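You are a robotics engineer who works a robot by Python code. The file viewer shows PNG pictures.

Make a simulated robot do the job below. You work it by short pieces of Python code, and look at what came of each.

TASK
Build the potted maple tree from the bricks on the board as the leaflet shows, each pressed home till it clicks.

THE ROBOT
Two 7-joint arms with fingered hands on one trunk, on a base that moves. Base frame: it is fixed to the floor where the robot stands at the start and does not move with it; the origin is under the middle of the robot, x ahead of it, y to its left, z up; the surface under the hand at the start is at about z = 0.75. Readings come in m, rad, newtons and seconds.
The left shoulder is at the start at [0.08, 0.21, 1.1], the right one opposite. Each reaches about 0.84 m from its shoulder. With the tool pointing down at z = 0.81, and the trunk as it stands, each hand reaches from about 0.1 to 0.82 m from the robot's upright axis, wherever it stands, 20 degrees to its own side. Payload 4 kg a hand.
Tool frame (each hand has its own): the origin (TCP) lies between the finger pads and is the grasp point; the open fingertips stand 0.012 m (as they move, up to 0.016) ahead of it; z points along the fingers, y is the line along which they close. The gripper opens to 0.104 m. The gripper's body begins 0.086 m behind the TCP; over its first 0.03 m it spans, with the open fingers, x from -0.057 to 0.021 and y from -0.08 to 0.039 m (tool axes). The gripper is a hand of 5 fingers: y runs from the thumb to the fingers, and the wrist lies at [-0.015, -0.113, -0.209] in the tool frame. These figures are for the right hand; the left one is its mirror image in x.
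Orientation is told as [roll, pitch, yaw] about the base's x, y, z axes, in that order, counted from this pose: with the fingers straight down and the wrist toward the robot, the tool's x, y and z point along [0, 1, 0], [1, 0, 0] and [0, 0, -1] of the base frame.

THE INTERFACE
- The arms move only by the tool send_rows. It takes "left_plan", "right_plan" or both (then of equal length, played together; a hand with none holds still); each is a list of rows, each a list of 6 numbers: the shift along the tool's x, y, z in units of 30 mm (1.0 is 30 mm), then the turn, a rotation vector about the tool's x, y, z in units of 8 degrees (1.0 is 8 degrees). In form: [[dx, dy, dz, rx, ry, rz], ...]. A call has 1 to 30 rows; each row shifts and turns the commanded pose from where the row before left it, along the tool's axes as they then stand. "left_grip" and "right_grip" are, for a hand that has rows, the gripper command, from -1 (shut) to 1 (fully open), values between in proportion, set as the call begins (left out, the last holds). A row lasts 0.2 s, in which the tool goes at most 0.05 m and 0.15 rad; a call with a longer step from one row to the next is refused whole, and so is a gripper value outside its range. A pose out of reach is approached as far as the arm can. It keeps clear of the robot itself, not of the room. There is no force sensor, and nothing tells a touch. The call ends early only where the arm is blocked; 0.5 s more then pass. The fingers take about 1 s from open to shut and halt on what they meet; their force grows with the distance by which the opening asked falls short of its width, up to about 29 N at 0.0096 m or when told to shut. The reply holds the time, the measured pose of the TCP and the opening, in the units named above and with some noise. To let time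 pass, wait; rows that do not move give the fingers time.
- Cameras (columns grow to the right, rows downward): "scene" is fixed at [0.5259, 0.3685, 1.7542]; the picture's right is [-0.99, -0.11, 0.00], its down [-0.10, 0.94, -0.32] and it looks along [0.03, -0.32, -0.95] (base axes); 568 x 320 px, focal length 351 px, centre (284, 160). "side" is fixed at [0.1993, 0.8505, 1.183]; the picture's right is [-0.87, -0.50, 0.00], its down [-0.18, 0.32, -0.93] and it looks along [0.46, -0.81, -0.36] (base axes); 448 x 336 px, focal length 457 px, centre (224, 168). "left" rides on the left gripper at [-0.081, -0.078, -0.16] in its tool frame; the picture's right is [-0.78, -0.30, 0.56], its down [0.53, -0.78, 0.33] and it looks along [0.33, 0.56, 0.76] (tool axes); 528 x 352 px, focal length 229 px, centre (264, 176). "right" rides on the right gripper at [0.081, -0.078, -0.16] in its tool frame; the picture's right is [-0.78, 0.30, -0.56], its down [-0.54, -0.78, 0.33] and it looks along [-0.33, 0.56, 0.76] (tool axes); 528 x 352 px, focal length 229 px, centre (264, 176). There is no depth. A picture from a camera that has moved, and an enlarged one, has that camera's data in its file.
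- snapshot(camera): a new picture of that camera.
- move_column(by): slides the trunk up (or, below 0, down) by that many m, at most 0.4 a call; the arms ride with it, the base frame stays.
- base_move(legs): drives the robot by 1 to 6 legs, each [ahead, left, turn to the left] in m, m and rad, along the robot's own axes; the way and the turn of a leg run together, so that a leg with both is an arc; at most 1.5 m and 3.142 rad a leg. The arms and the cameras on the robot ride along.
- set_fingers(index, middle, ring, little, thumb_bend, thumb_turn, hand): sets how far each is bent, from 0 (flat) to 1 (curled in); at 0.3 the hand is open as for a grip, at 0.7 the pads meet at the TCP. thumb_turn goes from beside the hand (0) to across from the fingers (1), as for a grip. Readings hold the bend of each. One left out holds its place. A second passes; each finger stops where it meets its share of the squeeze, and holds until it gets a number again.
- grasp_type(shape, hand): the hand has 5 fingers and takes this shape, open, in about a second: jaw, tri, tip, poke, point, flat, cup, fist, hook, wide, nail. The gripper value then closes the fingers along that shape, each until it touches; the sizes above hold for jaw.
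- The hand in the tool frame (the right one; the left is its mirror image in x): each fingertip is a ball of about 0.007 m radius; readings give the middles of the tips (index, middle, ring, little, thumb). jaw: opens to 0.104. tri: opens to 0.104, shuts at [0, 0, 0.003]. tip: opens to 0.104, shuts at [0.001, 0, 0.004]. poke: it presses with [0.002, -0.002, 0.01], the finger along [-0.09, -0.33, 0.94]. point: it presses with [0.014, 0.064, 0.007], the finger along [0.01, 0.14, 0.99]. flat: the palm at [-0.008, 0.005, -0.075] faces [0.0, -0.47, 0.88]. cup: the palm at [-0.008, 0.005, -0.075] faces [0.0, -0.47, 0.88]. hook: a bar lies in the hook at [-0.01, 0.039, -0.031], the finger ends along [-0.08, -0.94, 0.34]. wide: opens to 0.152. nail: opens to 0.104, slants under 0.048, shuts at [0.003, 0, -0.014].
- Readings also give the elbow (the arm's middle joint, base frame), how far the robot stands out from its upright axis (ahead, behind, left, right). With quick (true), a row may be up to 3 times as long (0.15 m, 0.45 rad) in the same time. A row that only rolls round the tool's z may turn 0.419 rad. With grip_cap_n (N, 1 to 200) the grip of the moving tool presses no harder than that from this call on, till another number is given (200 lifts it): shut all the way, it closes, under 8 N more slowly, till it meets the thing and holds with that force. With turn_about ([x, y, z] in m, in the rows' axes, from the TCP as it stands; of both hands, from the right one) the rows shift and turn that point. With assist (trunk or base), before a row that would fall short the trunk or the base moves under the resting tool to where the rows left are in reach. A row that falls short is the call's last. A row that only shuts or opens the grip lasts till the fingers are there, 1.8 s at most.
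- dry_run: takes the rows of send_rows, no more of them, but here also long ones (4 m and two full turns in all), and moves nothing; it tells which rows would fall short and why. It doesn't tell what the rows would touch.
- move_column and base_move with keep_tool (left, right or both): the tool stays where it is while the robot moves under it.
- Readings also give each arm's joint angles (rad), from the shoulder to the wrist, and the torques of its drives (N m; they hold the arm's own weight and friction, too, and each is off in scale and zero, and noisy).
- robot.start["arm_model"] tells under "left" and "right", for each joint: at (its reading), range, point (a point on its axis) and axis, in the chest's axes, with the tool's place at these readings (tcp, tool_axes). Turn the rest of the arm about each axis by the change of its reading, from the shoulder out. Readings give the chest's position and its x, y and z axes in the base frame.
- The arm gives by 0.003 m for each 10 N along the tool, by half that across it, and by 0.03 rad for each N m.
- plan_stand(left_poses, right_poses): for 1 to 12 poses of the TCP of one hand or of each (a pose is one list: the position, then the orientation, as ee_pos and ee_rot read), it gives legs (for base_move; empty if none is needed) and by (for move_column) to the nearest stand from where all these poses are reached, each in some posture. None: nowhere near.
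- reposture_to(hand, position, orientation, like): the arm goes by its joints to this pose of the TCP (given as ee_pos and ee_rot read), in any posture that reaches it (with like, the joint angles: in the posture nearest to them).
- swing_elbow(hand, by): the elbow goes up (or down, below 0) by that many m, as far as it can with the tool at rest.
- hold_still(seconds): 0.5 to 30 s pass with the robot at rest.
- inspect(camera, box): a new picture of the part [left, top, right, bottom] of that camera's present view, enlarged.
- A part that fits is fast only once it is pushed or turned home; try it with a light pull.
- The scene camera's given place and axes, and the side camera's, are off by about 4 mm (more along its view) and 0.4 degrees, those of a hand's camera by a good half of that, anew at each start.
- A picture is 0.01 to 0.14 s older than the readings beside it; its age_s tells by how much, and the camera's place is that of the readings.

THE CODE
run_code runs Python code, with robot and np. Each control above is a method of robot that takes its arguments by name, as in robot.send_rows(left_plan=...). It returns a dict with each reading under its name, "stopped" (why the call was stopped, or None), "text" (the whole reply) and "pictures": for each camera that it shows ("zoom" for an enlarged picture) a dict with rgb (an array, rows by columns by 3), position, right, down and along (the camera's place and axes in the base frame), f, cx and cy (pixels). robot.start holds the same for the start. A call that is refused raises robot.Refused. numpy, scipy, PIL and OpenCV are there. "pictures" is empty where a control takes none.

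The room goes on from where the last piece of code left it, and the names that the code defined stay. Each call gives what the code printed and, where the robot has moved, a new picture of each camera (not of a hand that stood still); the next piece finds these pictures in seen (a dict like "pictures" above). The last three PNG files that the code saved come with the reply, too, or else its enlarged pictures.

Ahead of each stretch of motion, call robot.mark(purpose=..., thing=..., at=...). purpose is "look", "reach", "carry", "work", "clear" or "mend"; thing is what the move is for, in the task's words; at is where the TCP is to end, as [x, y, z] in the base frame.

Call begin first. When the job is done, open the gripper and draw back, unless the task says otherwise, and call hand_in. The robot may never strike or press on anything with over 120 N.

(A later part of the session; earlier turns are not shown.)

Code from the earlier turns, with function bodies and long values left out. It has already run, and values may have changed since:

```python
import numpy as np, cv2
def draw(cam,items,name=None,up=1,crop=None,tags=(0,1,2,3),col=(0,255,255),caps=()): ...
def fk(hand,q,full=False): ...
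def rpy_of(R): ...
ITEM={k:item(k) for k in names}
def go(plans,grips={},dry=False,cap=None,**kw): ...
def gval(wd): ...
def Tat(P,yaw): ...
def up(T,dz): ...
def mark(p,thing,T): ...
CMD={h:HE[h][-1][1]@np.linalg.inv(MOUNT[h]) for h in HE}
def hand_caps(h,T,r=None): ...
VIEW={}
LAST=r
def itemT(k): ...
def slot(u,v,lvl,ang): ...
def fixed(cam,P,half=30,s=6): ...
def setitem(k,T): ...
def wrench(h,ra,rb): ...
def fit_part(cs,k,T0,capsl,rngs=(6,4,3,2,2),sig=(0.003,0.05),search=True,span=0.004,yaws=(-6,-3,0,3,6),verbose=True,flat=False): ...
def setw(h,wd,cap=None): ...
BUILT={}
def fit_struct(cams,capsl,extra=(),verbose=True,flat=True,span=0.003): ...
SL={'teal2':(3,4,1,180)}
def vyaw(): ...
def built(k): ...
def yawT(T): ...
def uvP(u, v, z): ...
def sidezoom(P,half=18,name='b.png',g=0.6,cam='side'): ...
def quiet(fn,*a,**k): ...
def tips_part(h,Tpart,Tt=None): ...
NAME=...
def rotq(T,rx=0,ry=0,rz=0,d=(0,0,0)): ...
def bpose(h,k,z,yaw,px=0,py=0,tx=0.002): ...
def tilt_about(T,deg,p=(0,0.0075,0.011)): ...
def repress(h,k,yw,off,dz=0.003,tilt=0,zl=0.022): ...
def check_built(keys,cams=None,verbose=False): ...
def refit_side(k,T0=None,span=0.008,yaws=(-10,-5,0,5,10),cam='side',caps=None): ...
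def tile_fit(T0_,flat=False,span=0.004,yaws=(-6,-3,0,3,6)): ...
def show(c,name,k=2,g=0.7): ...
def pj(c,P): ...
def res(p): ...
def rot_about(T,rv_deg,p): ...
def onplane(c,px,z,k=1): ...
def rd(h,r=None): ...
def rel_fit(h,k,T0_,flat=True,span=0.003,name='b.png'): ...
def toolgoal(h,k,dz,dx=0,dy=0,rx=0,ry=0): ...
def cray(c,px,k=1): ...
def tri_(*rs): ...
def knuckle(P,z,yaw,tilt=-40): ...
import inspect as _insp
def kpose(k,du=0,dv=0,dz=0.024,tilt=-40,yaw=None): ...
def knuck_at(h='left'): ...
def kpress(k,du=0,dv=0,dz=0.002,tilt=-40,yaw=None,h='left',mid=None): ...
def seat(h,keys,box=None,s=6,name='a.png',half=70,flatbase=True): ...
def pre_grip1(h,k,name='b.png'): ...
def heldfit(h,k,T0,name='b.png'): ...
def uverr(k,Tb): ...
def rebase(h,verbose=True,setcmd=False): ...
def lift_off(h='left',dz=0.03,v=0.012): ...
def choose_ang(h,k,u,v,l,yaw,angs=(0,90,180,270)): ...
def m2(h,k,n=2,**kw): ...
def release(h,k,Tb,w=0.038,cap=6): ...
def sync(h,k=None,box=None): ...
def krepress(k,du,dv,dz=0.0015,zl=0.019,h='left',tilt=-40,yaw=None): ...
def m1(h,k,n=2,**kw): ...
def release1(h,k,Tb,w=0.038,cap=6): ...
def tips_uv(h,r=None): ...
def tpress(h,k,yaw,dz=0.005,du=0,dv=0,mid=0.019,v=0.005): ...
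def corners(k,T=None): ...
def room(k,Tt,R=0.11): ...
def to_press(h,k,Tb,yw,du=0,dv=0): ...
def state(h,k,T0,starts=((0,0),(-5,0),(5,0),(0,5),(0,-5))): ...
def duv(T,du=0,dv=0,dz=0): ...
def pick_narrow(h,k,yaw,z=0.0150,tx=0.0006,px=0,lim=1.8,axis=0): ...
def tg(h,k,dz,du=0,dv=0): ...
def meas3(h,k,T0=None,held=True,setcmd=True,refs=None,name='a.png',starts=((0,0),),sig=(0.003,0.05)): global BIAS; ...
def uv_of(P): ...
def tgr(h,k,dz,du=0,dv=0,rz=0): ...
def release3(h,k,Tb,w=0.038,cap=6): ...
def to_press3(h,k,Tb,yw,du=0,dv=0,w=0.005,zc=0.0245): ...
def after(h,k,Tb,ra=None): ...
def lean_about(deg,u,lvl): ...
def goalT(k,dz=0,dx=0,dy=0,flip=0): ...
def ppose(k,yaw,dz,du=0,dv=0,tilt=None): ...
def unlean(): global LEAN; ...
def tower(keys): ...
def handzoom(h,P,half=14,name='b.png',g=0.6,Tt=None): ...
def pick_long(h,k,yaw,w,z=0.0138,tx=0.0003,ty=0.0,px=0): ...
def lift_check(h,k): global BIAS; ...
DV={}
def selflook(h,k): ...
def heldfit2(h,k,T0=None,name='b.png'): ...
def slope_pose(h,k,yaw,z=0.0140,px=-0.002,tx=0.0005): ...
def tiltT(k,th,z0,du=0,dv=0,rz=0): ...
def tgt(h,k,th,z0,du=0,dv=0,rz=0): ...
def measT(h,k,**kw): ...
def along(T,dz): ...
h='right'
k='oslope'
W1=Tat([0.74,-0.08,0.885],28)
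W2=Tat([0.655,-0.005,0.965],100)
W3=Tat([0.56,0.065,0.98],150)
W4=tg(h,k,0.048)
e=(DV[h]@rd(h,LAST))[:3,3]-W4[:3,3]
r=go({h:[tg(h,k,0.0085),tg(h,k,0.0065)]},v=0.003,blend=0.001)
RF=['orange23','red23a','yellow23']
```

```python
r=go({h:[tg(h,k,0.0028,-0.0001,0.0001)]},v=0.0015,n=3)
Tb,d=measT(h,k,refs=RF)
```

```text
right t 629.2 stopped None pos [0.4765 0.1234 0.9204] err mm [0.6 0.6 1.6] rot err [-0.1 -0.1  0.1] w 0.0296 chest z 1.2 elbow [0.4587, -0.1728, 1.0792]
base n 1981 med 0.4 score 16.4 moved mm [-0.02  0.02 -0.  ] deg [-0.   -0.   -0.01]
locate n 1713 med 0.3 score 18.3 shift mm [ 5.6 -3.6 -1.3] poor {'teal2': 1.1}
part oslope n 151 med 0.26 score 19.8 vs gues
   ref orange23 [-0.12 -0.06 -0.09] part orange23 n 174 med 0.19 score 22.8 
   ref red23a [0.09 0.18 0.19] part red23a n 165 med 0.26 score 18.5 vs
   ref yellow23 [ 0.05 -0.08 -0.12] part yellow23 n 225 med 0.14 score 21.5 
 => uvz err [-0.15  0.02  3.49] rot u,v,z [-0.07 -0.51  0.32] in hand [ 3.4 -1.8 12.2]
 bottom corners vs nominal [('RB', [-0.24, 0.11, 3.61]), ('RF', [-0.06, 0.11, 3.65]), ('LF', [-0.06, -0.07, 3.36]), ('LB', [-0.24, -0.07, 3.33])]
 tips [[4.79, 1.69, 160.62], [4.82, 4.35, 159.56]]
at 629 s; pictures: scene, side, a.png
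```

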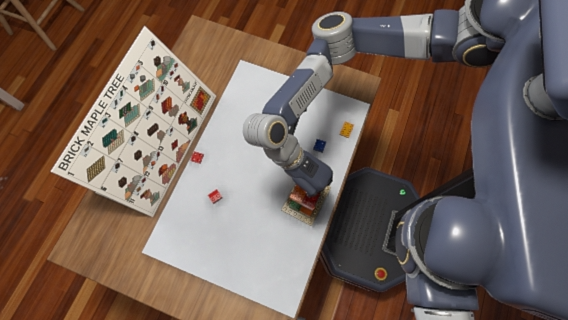

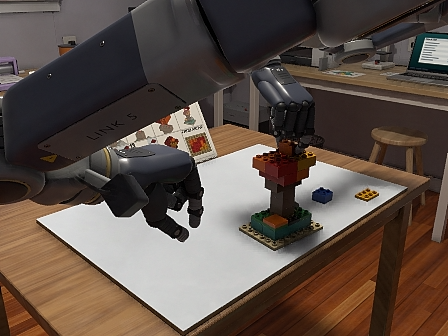

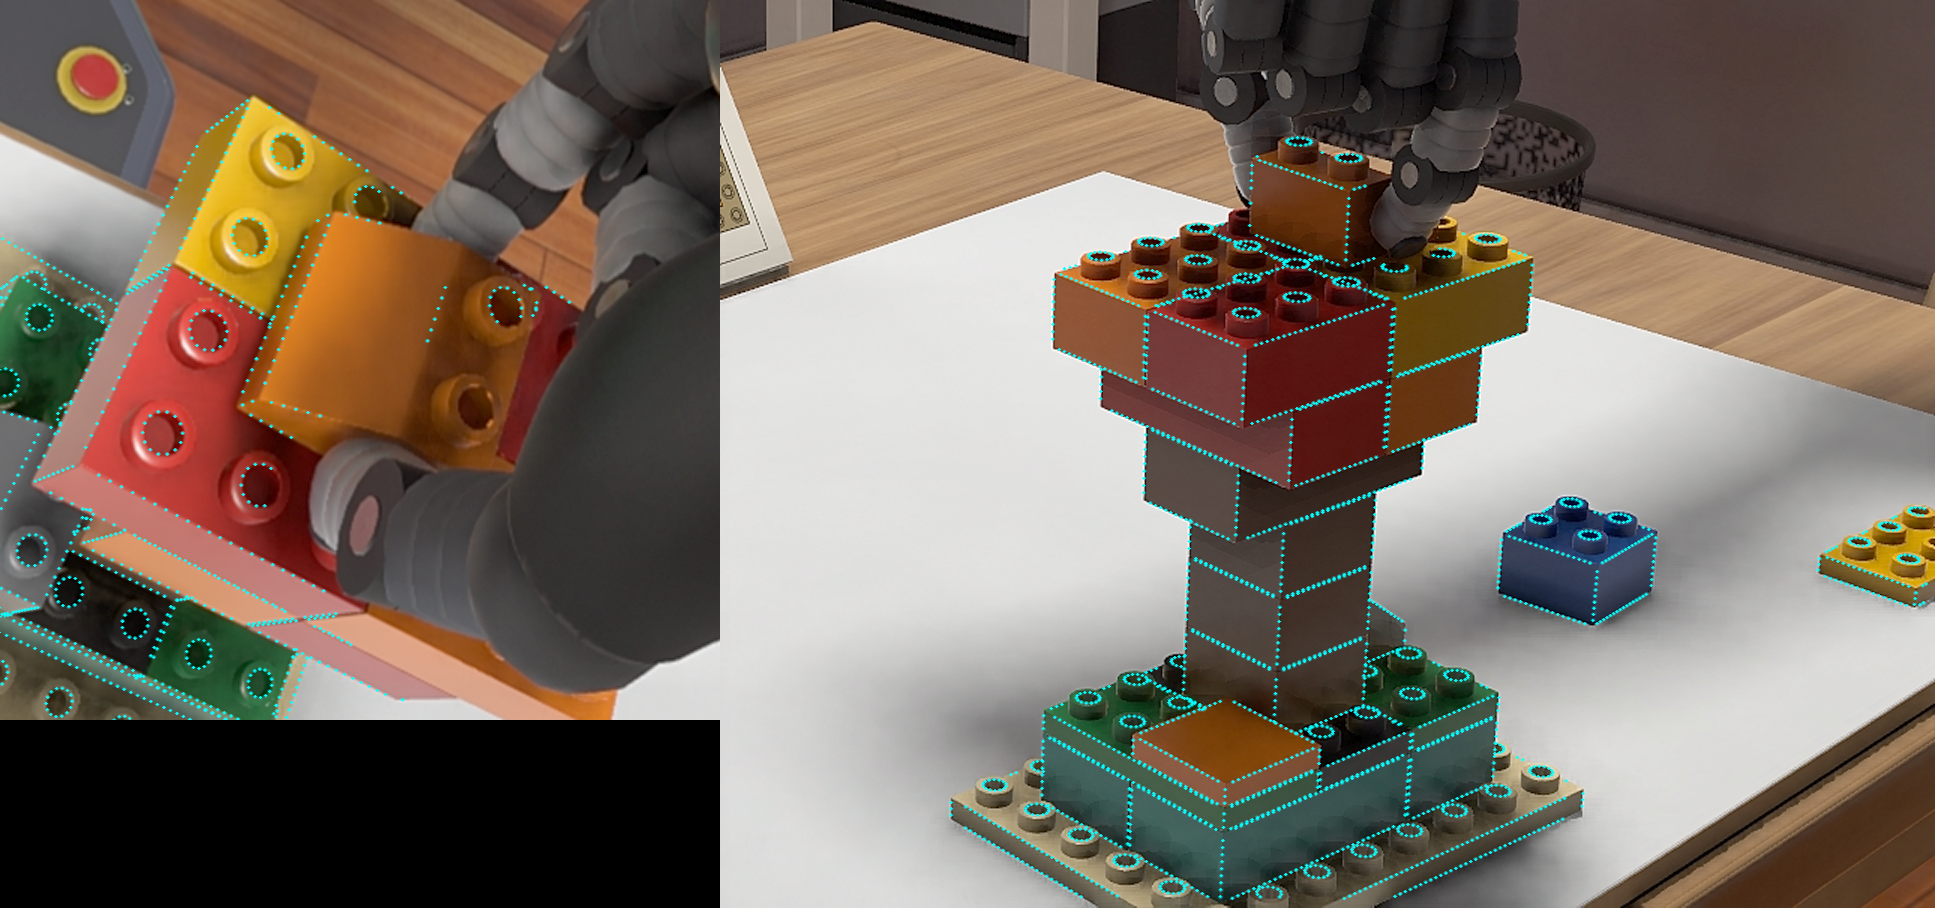

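```python
mark('clear',NAME[k],up(CMD[h],0.024))
r=go({h:[up(CMD[h],0.0012)]},grips={h:gval(0.038)},cap=6,n=2)
(Tb,d),s_=quiet(meas3,h,k,T0=Tb,held=False,refs=RF); print(s_.strip().split('\n')[-1])
if abs(d[0])<0.8 and abs(d[1])<0.8 and d[2]<4.4:
    yw=vyaw()+180
    Tb=to_press3(h,k,Tb,yw,du=-0.2,dv=0,w=0.003,zc=0.0255)
```

```text
right t 630.7 stopped None pos [0.4763 0.1229 0.92  ] err mm [ 0.6 -0.2 -0.3] rot err [-0.2 -0.2 -0. ] w 0.0384 chest z 1.2 elbow [0.456, -0.1742, 1.0793]
 => uvz err [-0.08  0.04  3.53] rot u,v,z [-0.13 -0.89  0.32] in hand [ 3.9 -1.4 13.1]
right t 631.9 stopped None pos [0.4779 0.1225 0.9496] err mm [0.6 0.4 1.4] rot err [-0.4 -0.4  0.4] w 0.0385 chest z 1.1987 elbow [0.4629, -0.1717, 1.0931]
right t 633.9 stopped None pos [0.478  0.1225 0.9495] err mm [0.7 0.4 1.3] rot err [-0.5 -0.4  0.4] w 0.0036 chest z 1.1987 elbow [0.4629, -0.1717, 1.0931]
[[0.0012, 0.008, 0.0039], [-0.0096, -0.004, -0.0473], [0.0007, -0.0103, 0.0031]] [0.68, 0.93, 0.95, 0.96, 0.68, 1.0] [-0.23, 15.68, 5.46, 1.9, 0.82, -0.1, 0.0]
 => uvz err [0.06 0.16 3.38] rot u,v,z [ 0.37 -1.15  0.29] in hand [ 3.5 -1.8 41.5]
[[4.86, 2.48, 188.61], [4.82, 3.63, 188.72]] 166.4
at 634 s; pictures: scene, right, side, a.png
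```

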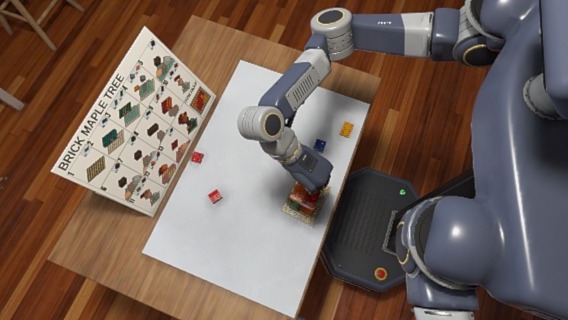

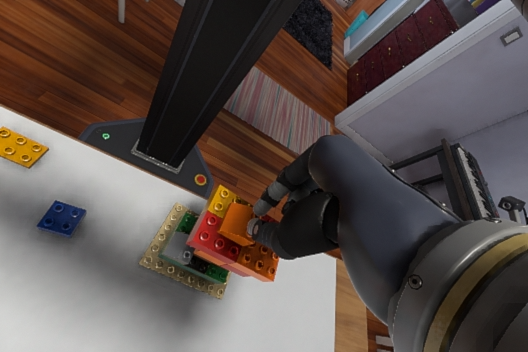

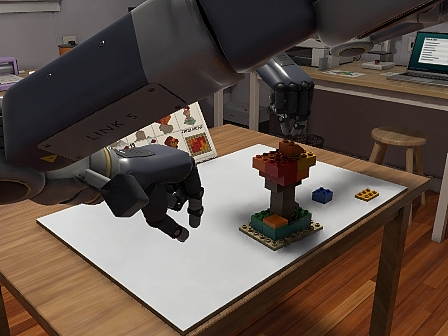

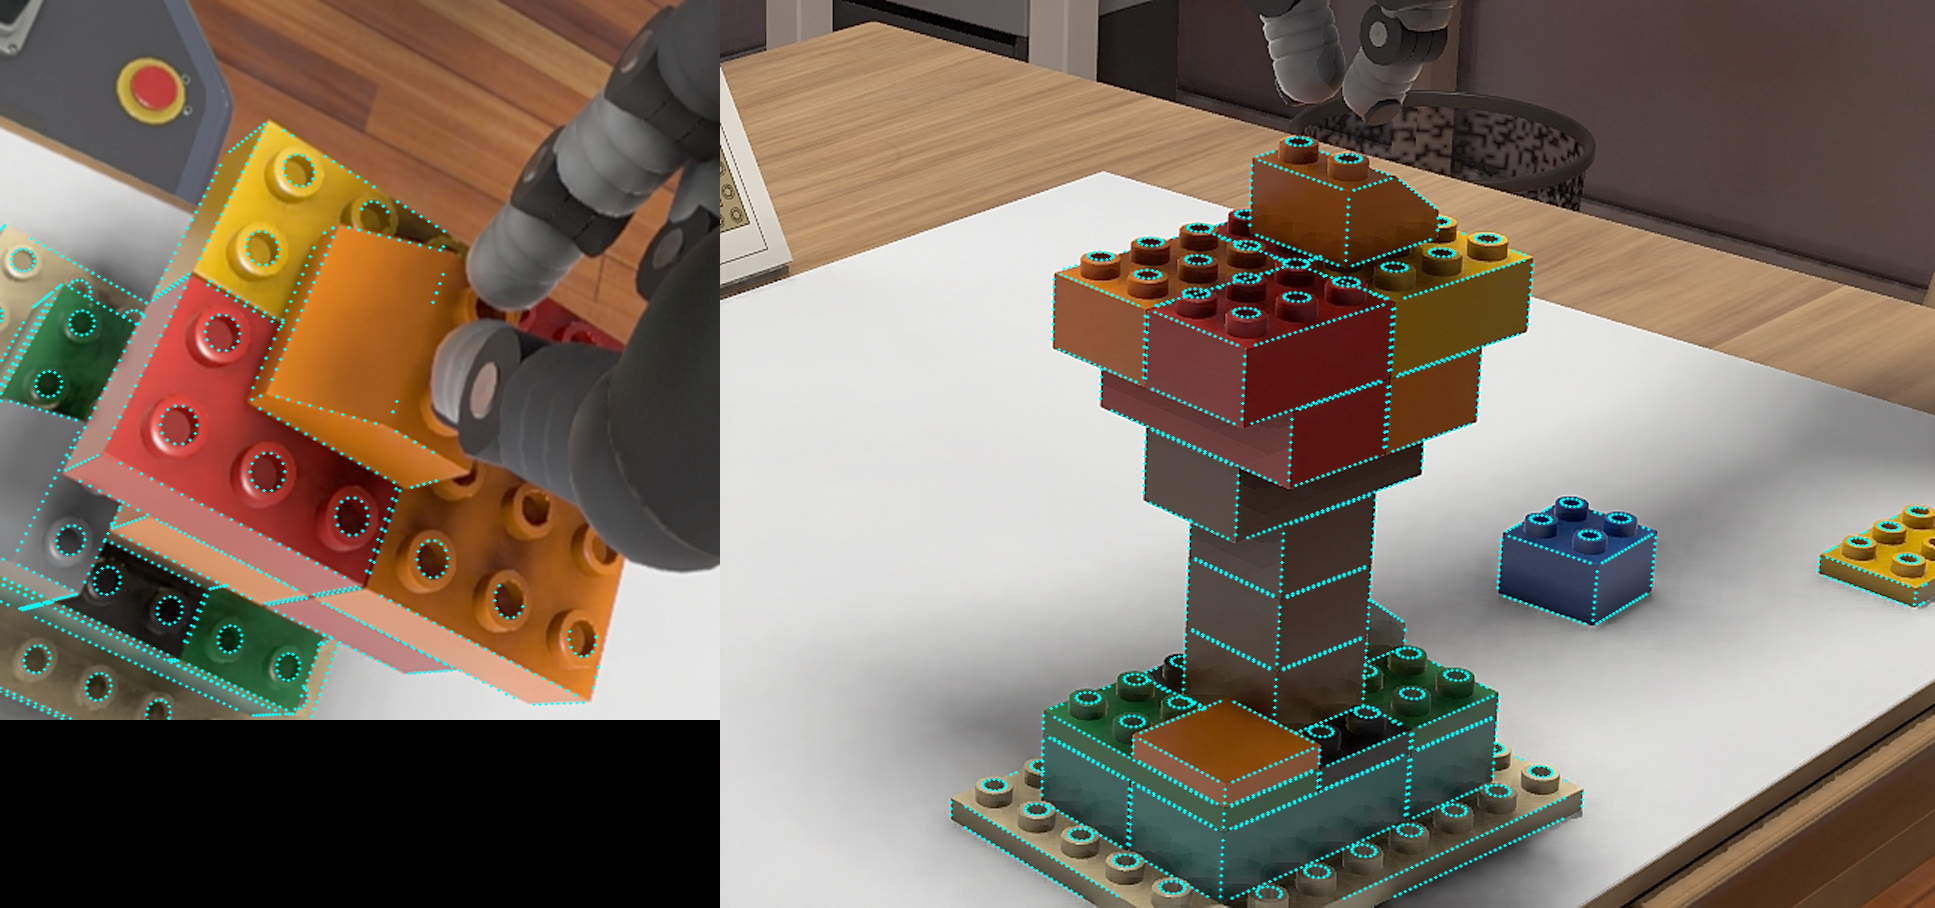

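```python
ra=LAST
r=go({h:[ppose(k,yw,0.021,-0.27,-0.04),ppose(k,yw,0.0072,-0.27,-0.04)]},v=0.0025,blend=0.002)
print(wrench(h,ra,r))
Tb,d=after(h,k,Tb); tower(['brownA','brownC','brown24','red24'])
```

```text
right t 636.2 stopped None pos [0.477  0.1226 0.9371] err mm [-0.2 -0.8  7.2] rot err [ 0.2 -0.  -0.1] w 0.0043 chest z 1.1985 elbow [0.4601, -0.1713, 1.0887]
(array([ -0.0984,  -0.4364, -18.9129]), array([ 0.56, -0.6 ,  0.22, -0.58,  0.14, -0.02, -0.05]))
base n 1995 med 0.42 score 16.5 moved mm [-0.1  -0.02 -0.  ] deg [-0.   -0.   -0.03]
locate n 1830 med 0.32 score 18.5 shift mm [ 4.6 -2.5 -1.1] poor {}
part oslope n 161 med 0.3 score 17.9 vs guess
   ref red23a [0.15 0.12 0.19] part red23a n 199 med 0.28 score 20.4 vs
   ref orange23 [ 0.02 -0.1  -0.05] part orange23 n 254 med 0.16 score 23.3 
   ref red23b [-0.7  -1.11  0.32] part red23b n 200 med 0.24 score 17.4 vs
   ref yellow23 [ 0.09 -0.07 -0.26] part yellow23 n 245 med 0.18 score 21.8 
 => uvz err [0.27 0.33 1.64] rot u,v,z [ 2.07 -5.59  0.14] in hand [ 5.2 -2.5 31.9]
corners [([6.01, 4.02], 3.8), ([6.02, 2.02], 2.6), ([4.03, 2.02], -0.5), ([4.02, 4.01], 0.7)]
tips [[4.78, 2.45, 177.38], [4.66, 3.65, 177.55]] top 166.4
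brownA [-0.69 -0.53  0.31] [-0.85  1.3  -0.02] part brownA n 72 med 0.33 score 12.1 vs gues
brownC [-0.24 -0.23  0.1 ] [-0.47  0.2   0.11] part brownC n 71 med 0.15 score 11.5 vs gues
brown24 [-0.3  -0.33  0.11] [-0.17  0.35  0.32] part brown24 n 87 med 0.21 score 16.9 vs gue
red24 [-0.15 -0.34 -0.07] [0.24 0.05 0.28] part red24 n 87 med 0.14 score 17.4 vs guess
at 636 s; pictures: scene, right, side, a.png, c.png
```

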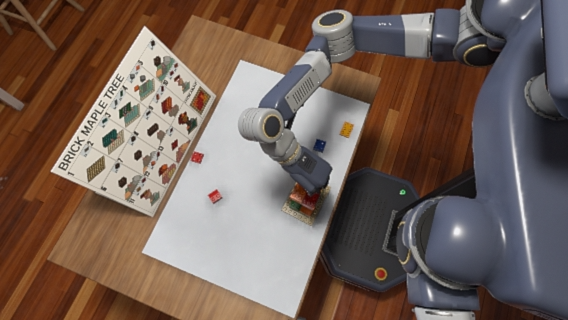

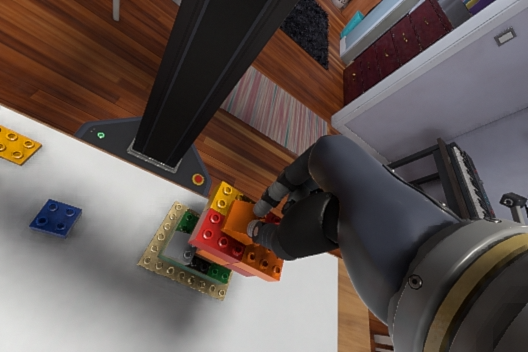

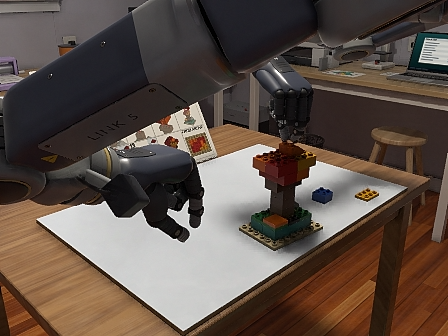

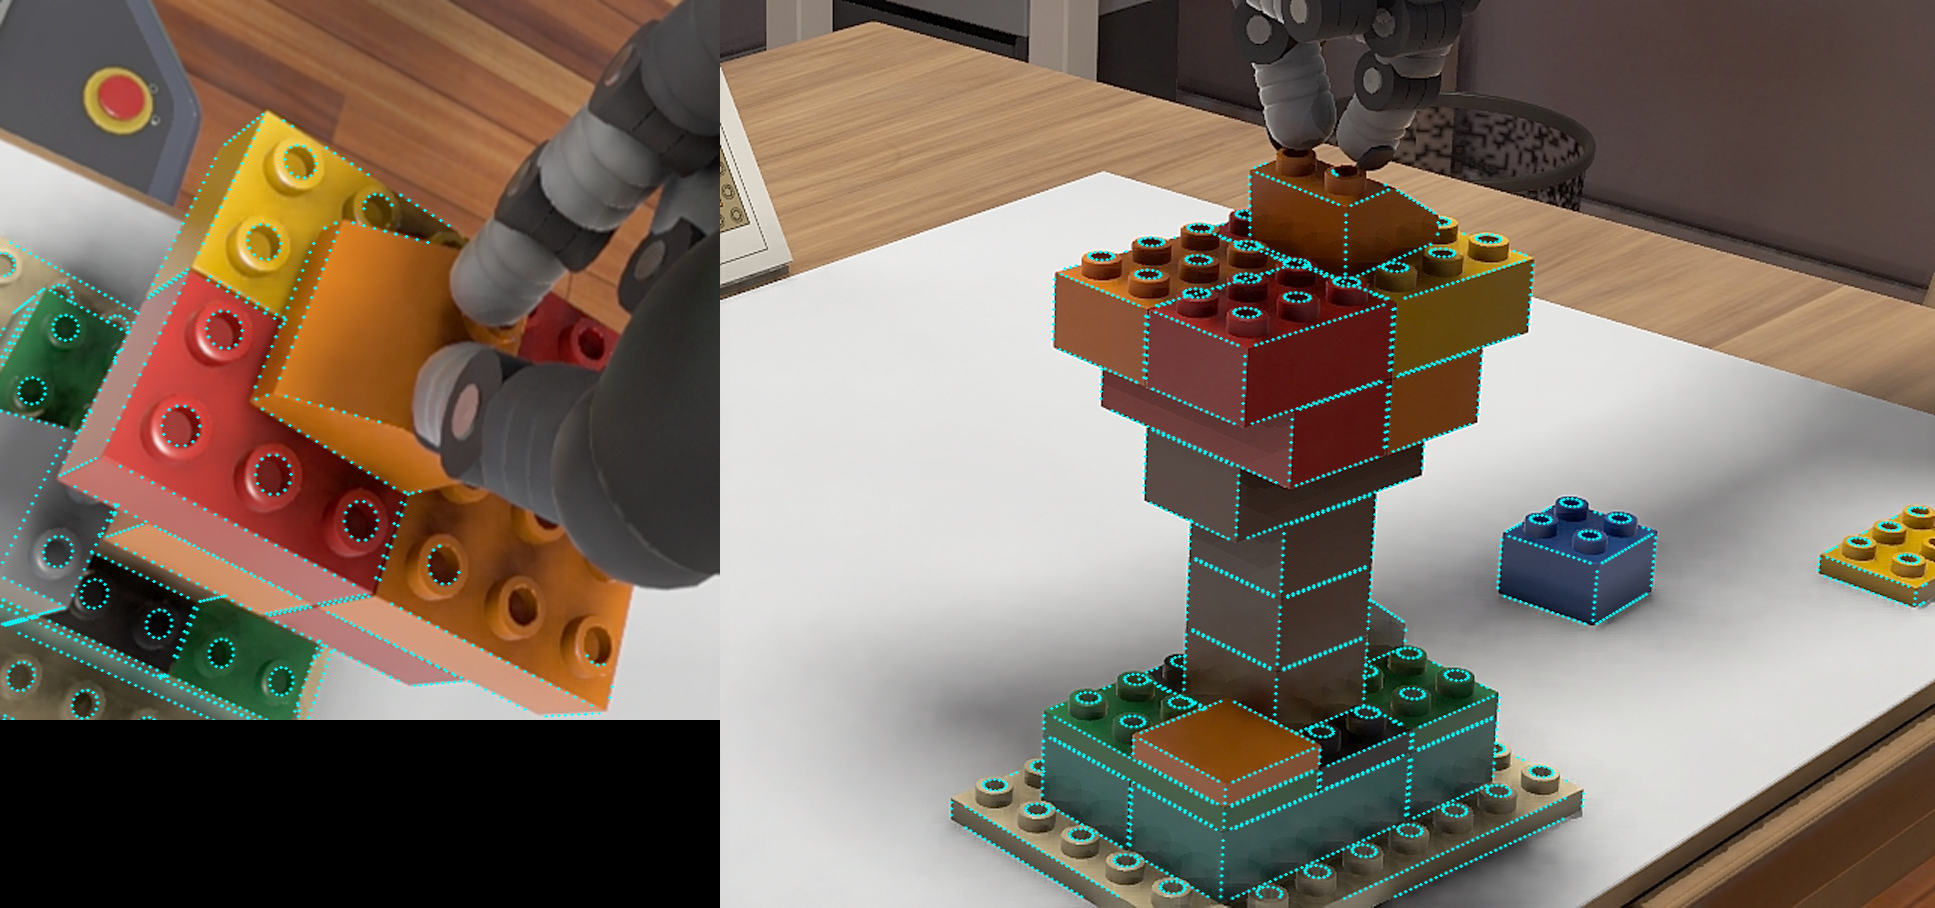

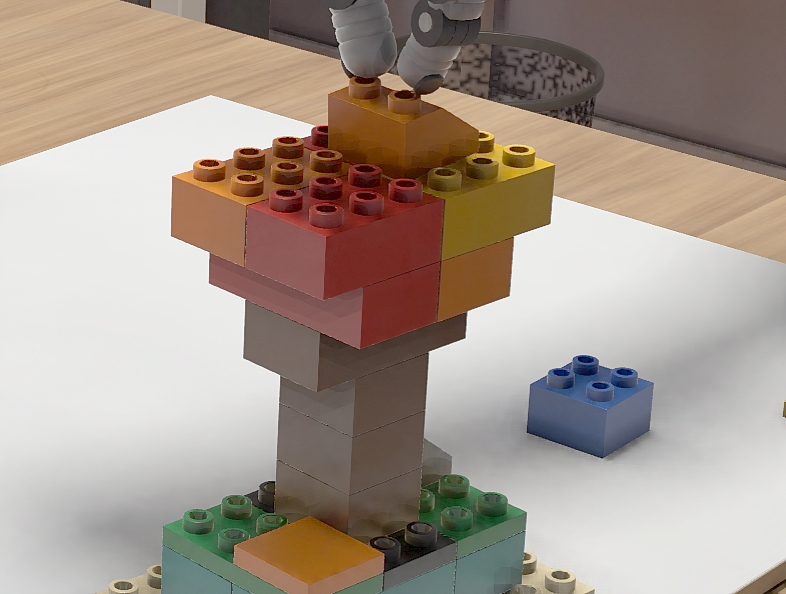

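```python
print(LAST['right_fingertips'],LAST['right_bend'])
r=go({h:[duv(CMD[h],0.0006,0.0002,-0.0026)]},v=0.001,n=4)
print(wrench(h,ra,r),r['right_fingertips'],r['right_bend'])
Tb,d=after(h,k,Tb); tower(['brownA','brownC','brown24','red24'])
```

```text
[[0.0012, 0.008, 0.0039], [-0.0096, -0.004, -0.0473], [-0.025, -0.007, -0.0548], [-0.0364, -0.0081, -0.062], [-0.0008, -0.0112, 0.0028]] [0.69, 0.93, 0.95, 0.96, 0.68, 1.0]
right t 637.3 stopped None pos [0.4787 0.1215 0.9364] err mm [ 1.6 -1.2  9.1] rot err [ 0.4 -0.  -0.2] w 0.0013 chest z 1.1985 elbow [0.4612, -0.1734, 1.0854]
(array([  0.8596,  -1.0676, -20.9353]), array([ 0.36, -0.1 , -0.13, -0.6 ,  0.12,  0.03,  0.03])) [[0.0012, 0.008, 0.0039], [-0.0096, -0.004, -0.0473], [-0.025, -0.007, -0.0548], [-0.0364, -0.0081, -0.062], [0.0004, -0.0101, 0.0036]] [0.68, 0.93, 0.95, 0.96, 0.7, 1.0]
base n 1985 med 0.44 score 16.4 moved mm [-0.04  0.11 -0.  ] deg [-0.   -0.   -0.05]
locate n 1854 med 0.32 score 18.6 shift mm [ 4.9 -3.  -1.2] poor {}
part oslope n 160 med 0.33 score 18.8 vs gues
   ref red23a [0.14 0.17 0.18] part red23a n 202 med 0.28 score 20.8 vs
   ref orange23 [ 0.   -0.12 -0.08] part orange23 n 249 med 0.17 score 23.4 
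   ref red23b [-0.37 -0.81  0.06] part red23b n 199 med 0.24 score 17.6 vs
   ref yellow23 [ 0.11 -0.13 -0.31] part yellow23 n 241 med 0.18 score 21.4 
 => uvz err [ 0.12  0.17 -0.01] rot u,v,z [ 0.99 -0.49  0.4 ] in hand [ 3.4 -1.6 33. ]
corners [([6.0, 4.01], 0.4), ([6.02, 2.01], -0.1), ([4.02, 2.0], -0.4), ([4.0, 4.0], 0.1)]
tips [[4.88, 2.5, 176.78], [4.83, 3.63, 176.15]] top 166.4
brownA [-0.61 -0.51  0.28] [-0.83  1.06 -0.04] part brownA n 73 med 0.3 score 11.9 vs guess
brownC [-0.25 -0.25  0.07] [-0.5   0.33  0.15] part brownC n 71 med 0.16 score 11.2 vs gues
brown24 [-0.3  -0.35  0.09] [-0.13  0.33  0.38] part brown24 n 87 med 0.22 score 16.8 vs gue
red24 [-0.14 -0.43 -0.07] [ 0.32 -0.03  0.27] part red24 n 87 med 0.15 score 17.3 vs guess
at 637 s; pictures: scene, right, side, a.png, c.png
```

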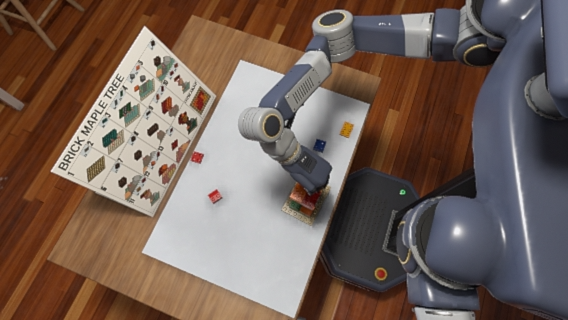

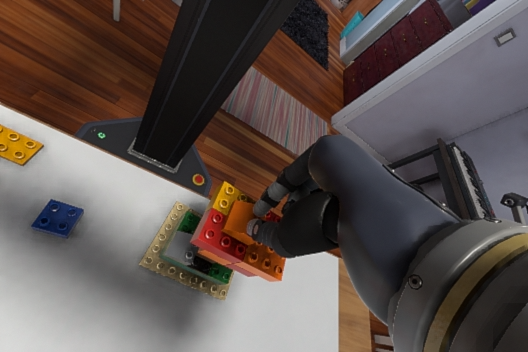

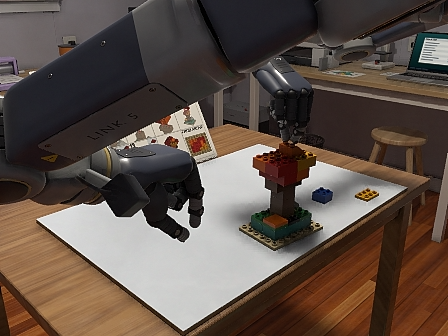

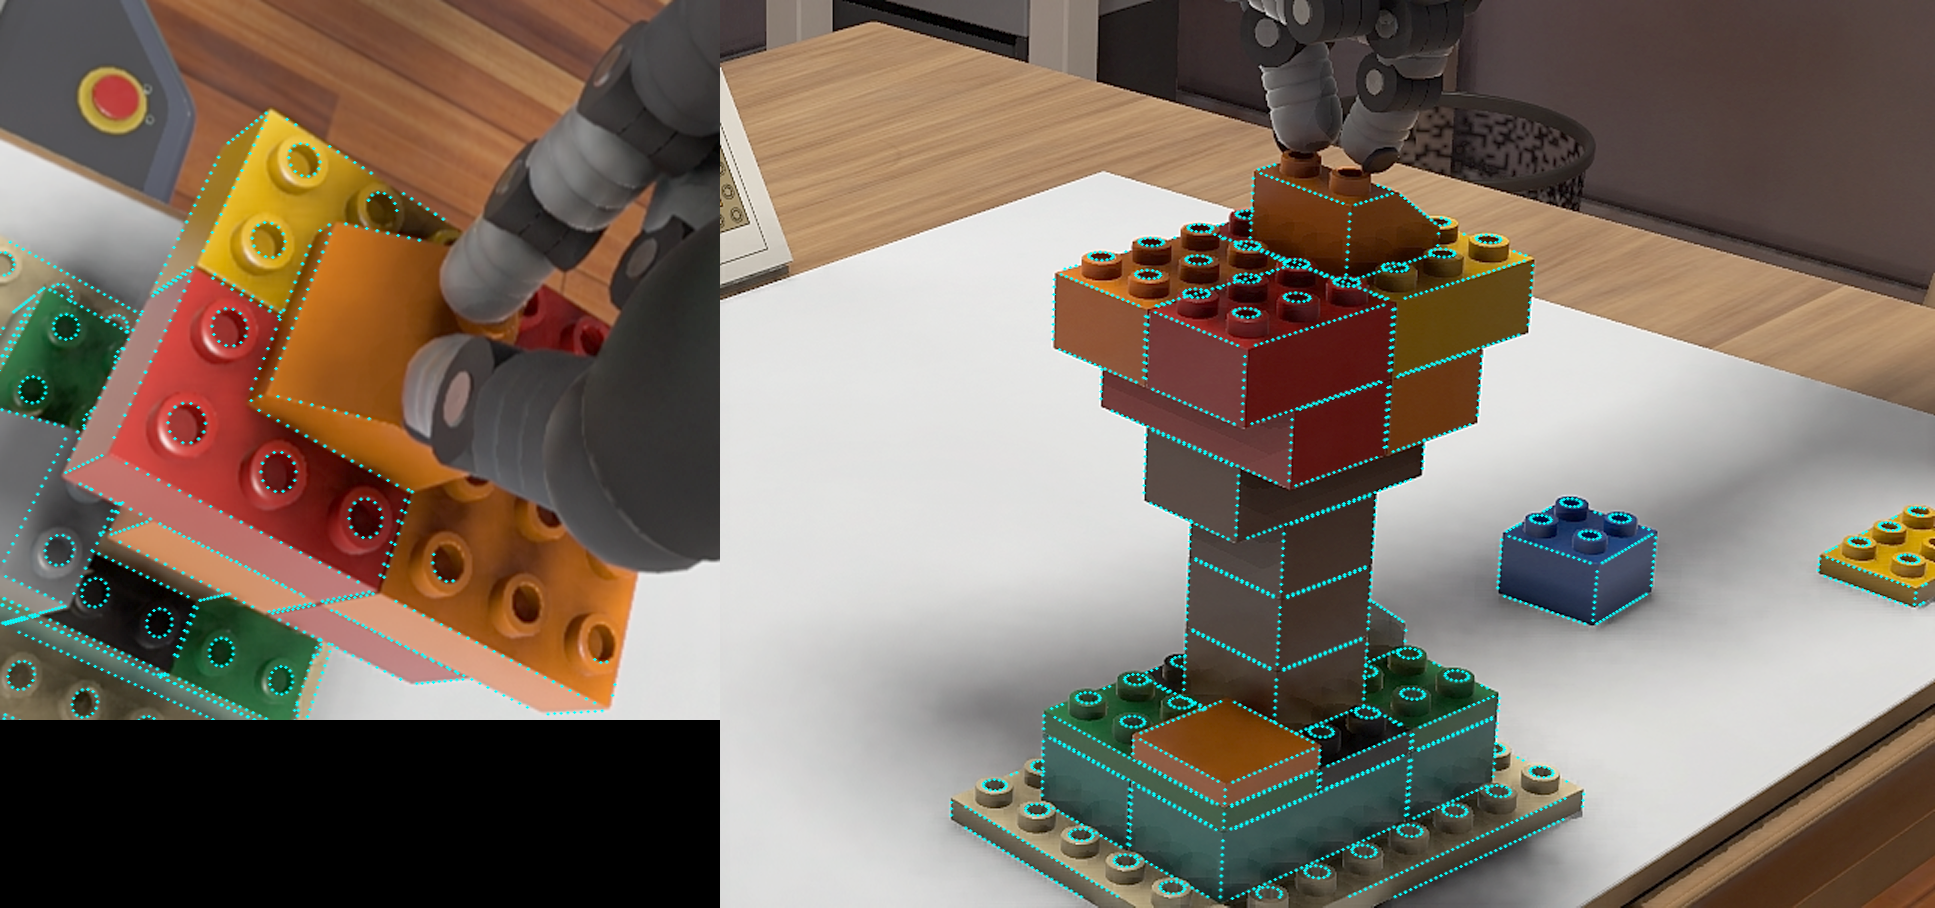

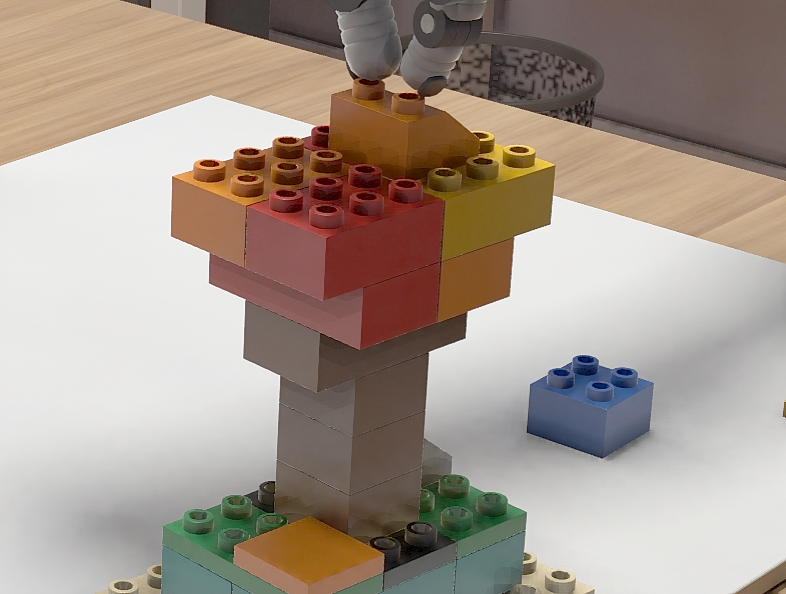

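```python
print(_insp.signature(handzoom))
handzoom(h,uvP(5.4,3.6,0.150),half=28,name='b.png',g=0.6,Tt=TT_)
sidezoom(uvP(5,2.5,0.156),half=18,name='c.png',g=0.4)
built('oslope')
k2='rslope'
ypk=yawT(itemT(k2))+90
Tq=slope_pose(h,k2,ypk,z=0.0152,px=-0.0022); Hv=up(Tq,0.032)
A1=up(CMD[h],0.016);A2=up(CMD[h],0.040)
M1=Tat([0.56,0.13,0.985],145);M2=Tat([0.68,0.15,0.95],70);M3=Tat([Tq[0,3],Tq[1,3],0.87],ypk)
print(ypk,Tq[:3,3],A2[:3,3])
r=go({h:[A2,M1,M2,M3,Hv]},dry=True,v=0.026,w=0.11)
r=go({h:[A2,M1,M2,M3,Tq]},dry=True,v=0.03,w=0.13)
```

```text
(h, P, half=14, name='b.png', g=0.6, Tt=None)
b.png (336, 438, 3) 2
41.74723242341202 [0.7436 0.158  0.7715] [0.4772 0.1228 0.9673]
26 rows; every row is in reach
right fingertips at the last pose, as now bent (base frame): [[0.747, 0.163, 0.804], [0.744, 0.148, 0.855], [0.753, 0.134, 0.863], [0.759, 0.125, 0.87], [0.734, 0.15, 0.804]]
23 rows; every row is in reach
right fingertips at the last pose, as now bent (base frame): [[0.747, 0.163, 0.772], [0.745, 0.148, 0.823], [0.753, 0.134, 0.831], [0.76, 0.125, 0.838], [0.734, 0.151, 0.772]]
at 637 s; pictures: scene, side, b.png, c.png
```

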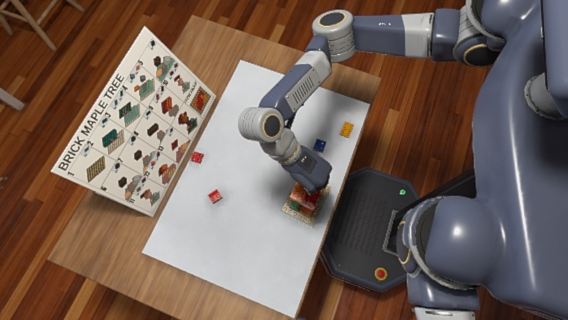

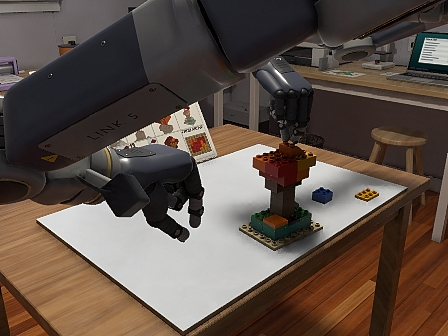

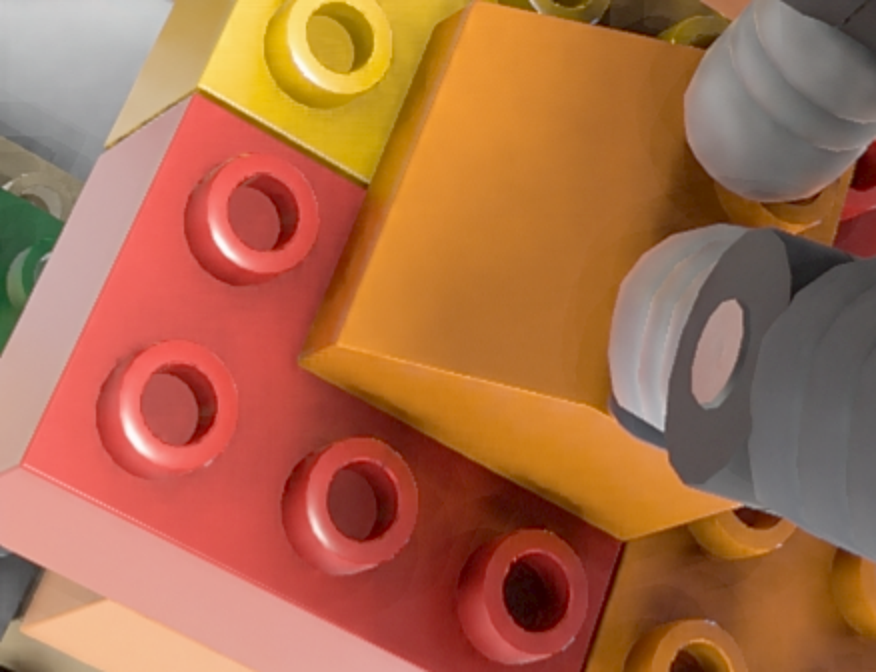

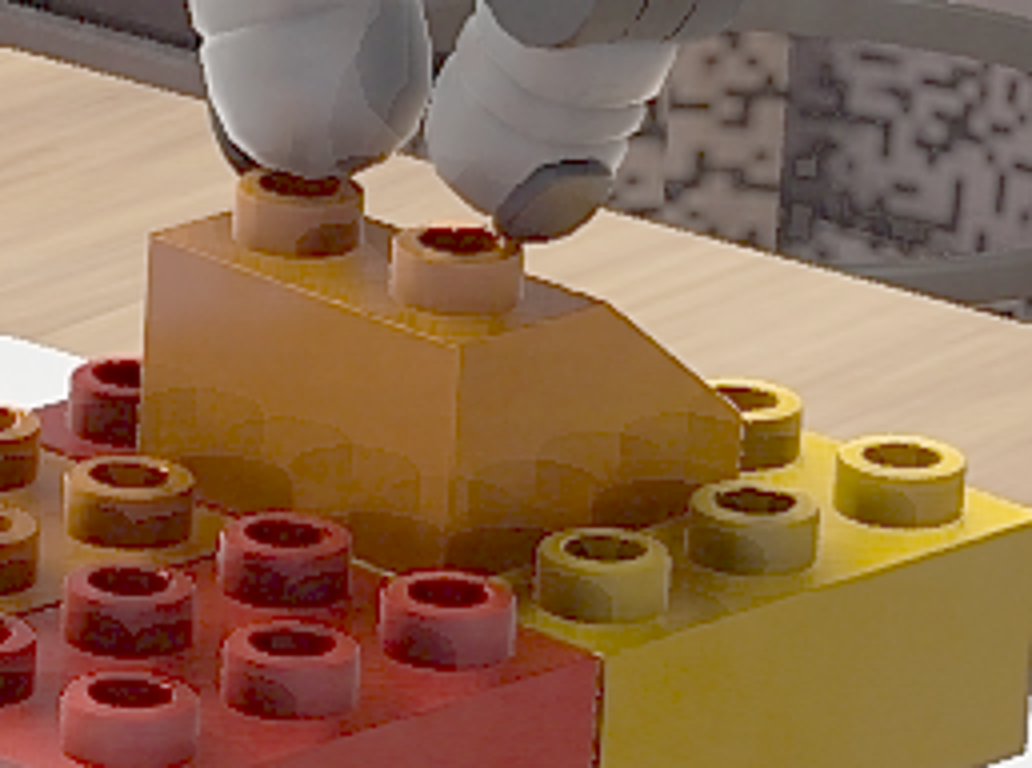

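```python
mark('clear',NAME['oslope'],A2)
r=go({h:[A1,A2]},v=0.010,blend=0.002)
k='rslope'
mark('reach',NAME[k],Tq)
r=go({h:[M1,M2,M3]},grips={h:gval(0.039)},v=0.024,w=0.11)
print(r['right_joint angles'],r['right_elbow'])
q=np.array(r['right_joint angles']);p,R_,pts,axs=fk(h,q,True)
Rc=np.array(r['chest axes']).T if 'chest axes' in r else None
print([kk for kk in r.keys()])
```

```text
right t 639.3 stopped None pos [0.4774 0.1221 0.968 ] err mm [ 0.3 -0.6  0.7] rot err [-0.1 -0.1 -0.1] w 0.0031 chest z 1.1987 elbow [0.4671, -0.1738, 1.1028]
right t 644.4 stopped None pos [0.7448 0.1565 0.871 ] err mm [ 1.2 -1.4  1. ] rot err [-0.3 -0.2 -0.3] w 0.0367 chest z 1.1985 elbow [0.4665, -0.1563, 1.0994]
[-0.19, 1.237, -1.372, 0.873, 1.127, -0.857, 0.094] [0.4665, -0.1563, 1.0994]
['stopped', 'text', 'clock', 'left_ee_pos', 'left_ee_rot', 'left_gripper_width', 'left_shape', 'left_bend', 'left_fingertips', 'left_joint angles', 'left_joint torques', 'left_elbow', 'right_ee_pos', 'right_ee_rot', 'right_gripper_width', 'right_shape', 'right_bend', 'right_fingertips', 'right_joint angles', 'right_joint torques', 'right_elbow', "right joints allow a turn about the tool's z of", 'trunk travel left (down, up)', 'robot x, y, heading', 'stands out', 'chest position', 'chest axes', 'pictures']
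at 644 s; pictures: scene, right, side
```

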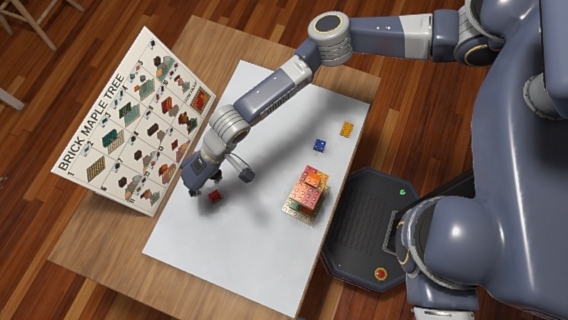

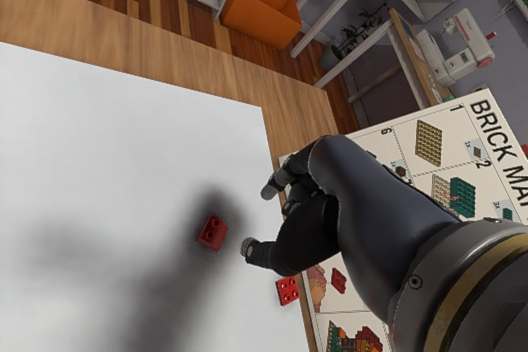

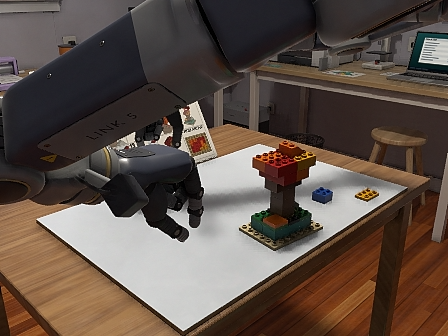

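```python
r=go({h:[Hv]},v=0.02)
tp_=selflook(h,k)
cf=VIEW[h]
T=fit_part([cf],k,itemT(k),[hand_caps(h,CMD[h])],flat=True,yaws=(-3,0,3),span=0.003);setitem(k,T)
print(tips_part(h,T)[[0,4]].round(1).tolist(),yawT(T))
draw(cf,[ITEM[j] for j in ITEM if j not in BUILT],caps=hand_caps(h,CMD[h]),up=0.8,name='b.png')
cs=fixed('side',uvP(4,3,0.085),66,5)
fit_struct([cs],[[]]); print(itemT('base')[:2,3],vyaw())
sidezoom(uvP(4,3,0.09),half=62,name='c.png',g=0.5)
```

```text
right t 645.9 stopped None pos [0.743  0.1561 0.805 ] err mm [-0.6 -1.8  1.5] rot err [-0.3 -0.1 -0.2] w 0.0367 chest z 1.1985 elbow [0.4541, -0.139, 1.0682]
locate n 203 med 0.15 score 21.4 shift mm [ 0.3 -0.2  0.4] poor {}
 tool by vision [0.744  0.1566 0.8058] [-0.33 -0.22 41.51] vs cmd mm [ 0.4  -1.38  2.34] [-0.1  -0.38 -0.24]
right [[-0.1, 27.0, 45.8], [-0.3, -27.8, 45.8]]
 part rslope n 135 med 0.13 score 19.4 vs guess mm [-0. -0. -0.] deg [ 0.    0.   -0.05] sd/px [0.05 0.05 0.  ]
[[-0.1, 27.0, 45.8], [-0.3, -27.8, 45.8]] -48.305733151539236
 base n 2202 med 0.45 score 17.5 moved mm [ 0.14  0.   -0.  ] deg [-0.   -0.    0.06]
[0.482  0.1341] -21.98171746641043
at 646 s; pictures: scene, right, side, b.png, c.png
```

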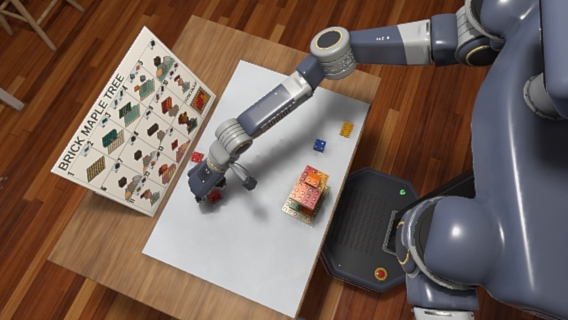

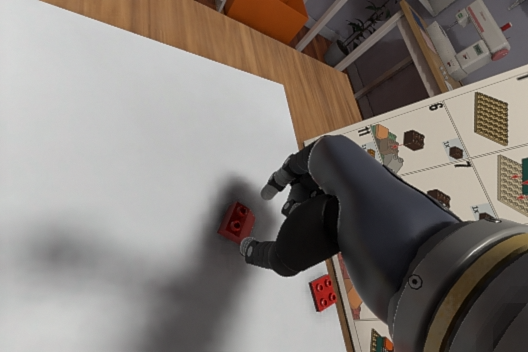

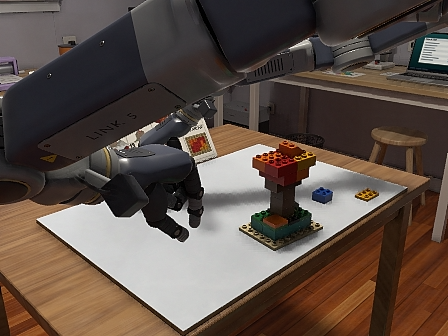

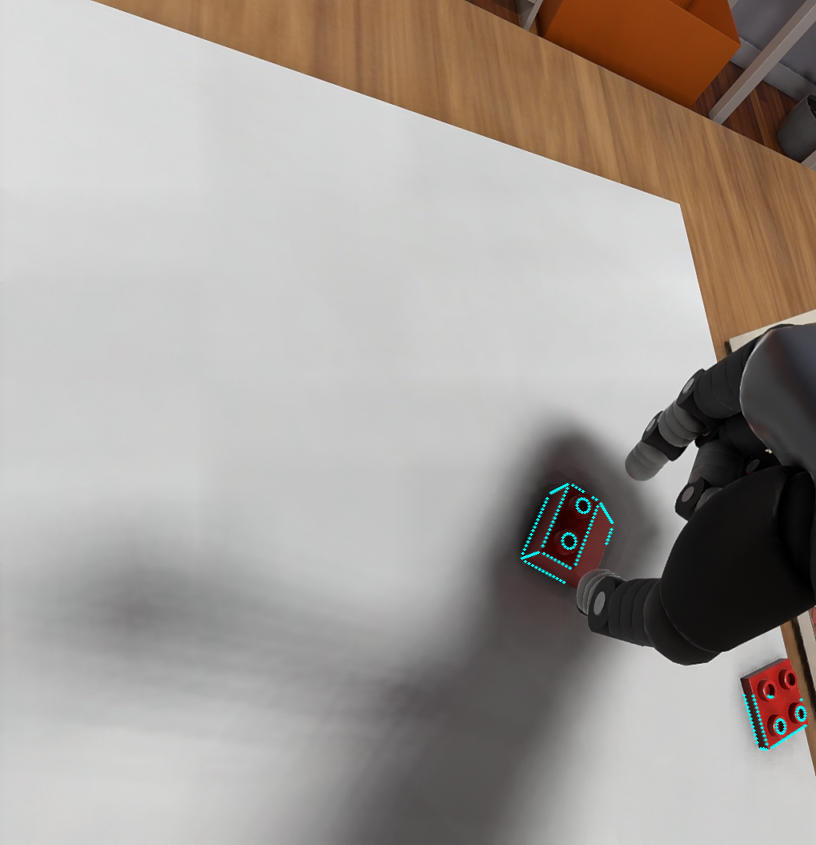

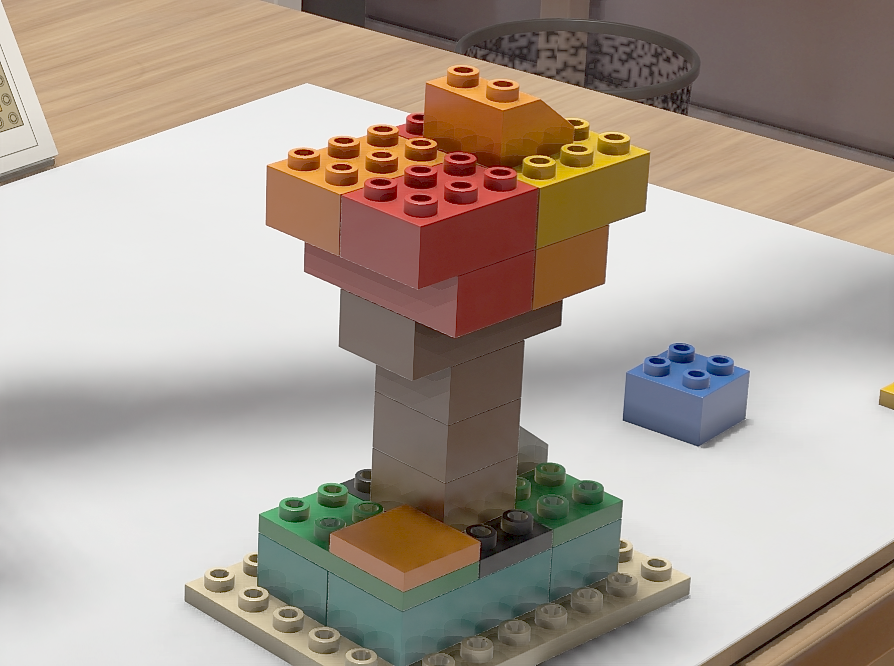

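```python
T0=itemT(k).copy()
Tq=slope_pose(h,k,ypk,z=0.0152,px=-0.0020,tx=0.0003)
r=go({h:[up(Tq,0.018),Tq]},v=0.012)
tp_=selflook(h,k)
if abs(tp_[:,1].mean())<1.9 and abs(tp_[:,0].mean()+2)<2 and 9.5<tp_[:,2].mean()<14:
    r=setw(h,0.025,6)
    Tb=heldfit2(h,k,T0)
    SL[k]=(3,3,23,180);BIAS=np.zeros(3)
    G0_=tg(h,k,0.003); print(np.degrees(rpy_of(G0_[:3,:3])).round(1),G0_[:3,3]); print('part +x in uv',goalT(k)[:3,0]@slot(0,0,0,0)[:3,:3])
```

```text
right t 647.2 stopped None pos [0.7436 0.1579 0.7707] err mm [ 0.  -0.  -0.8] rot err [-0.4  0.4 -0.1] w 0.0367 chest z 1.1987 elbow [0.4512, -0.1276, 1.0579]
locate n 102 med 0.21 score 17.6 shift mm [1.6 0.2 0.4] poor {}
 tool by vision [0.744  0.1581 0.7692] [ 0.24  0.8  41.57] vs cmd mm [ 0.37  0.11 -2.24] [-0.35  0.75 -0.18]
right [[-1.3, 27.9, 8.8], [-1.4, -26.9, 9.7]]
at 647 s; pictures: scene, right, side, 7718_zoom.png, 7719_zoom.png, 7720_zoom.png
```

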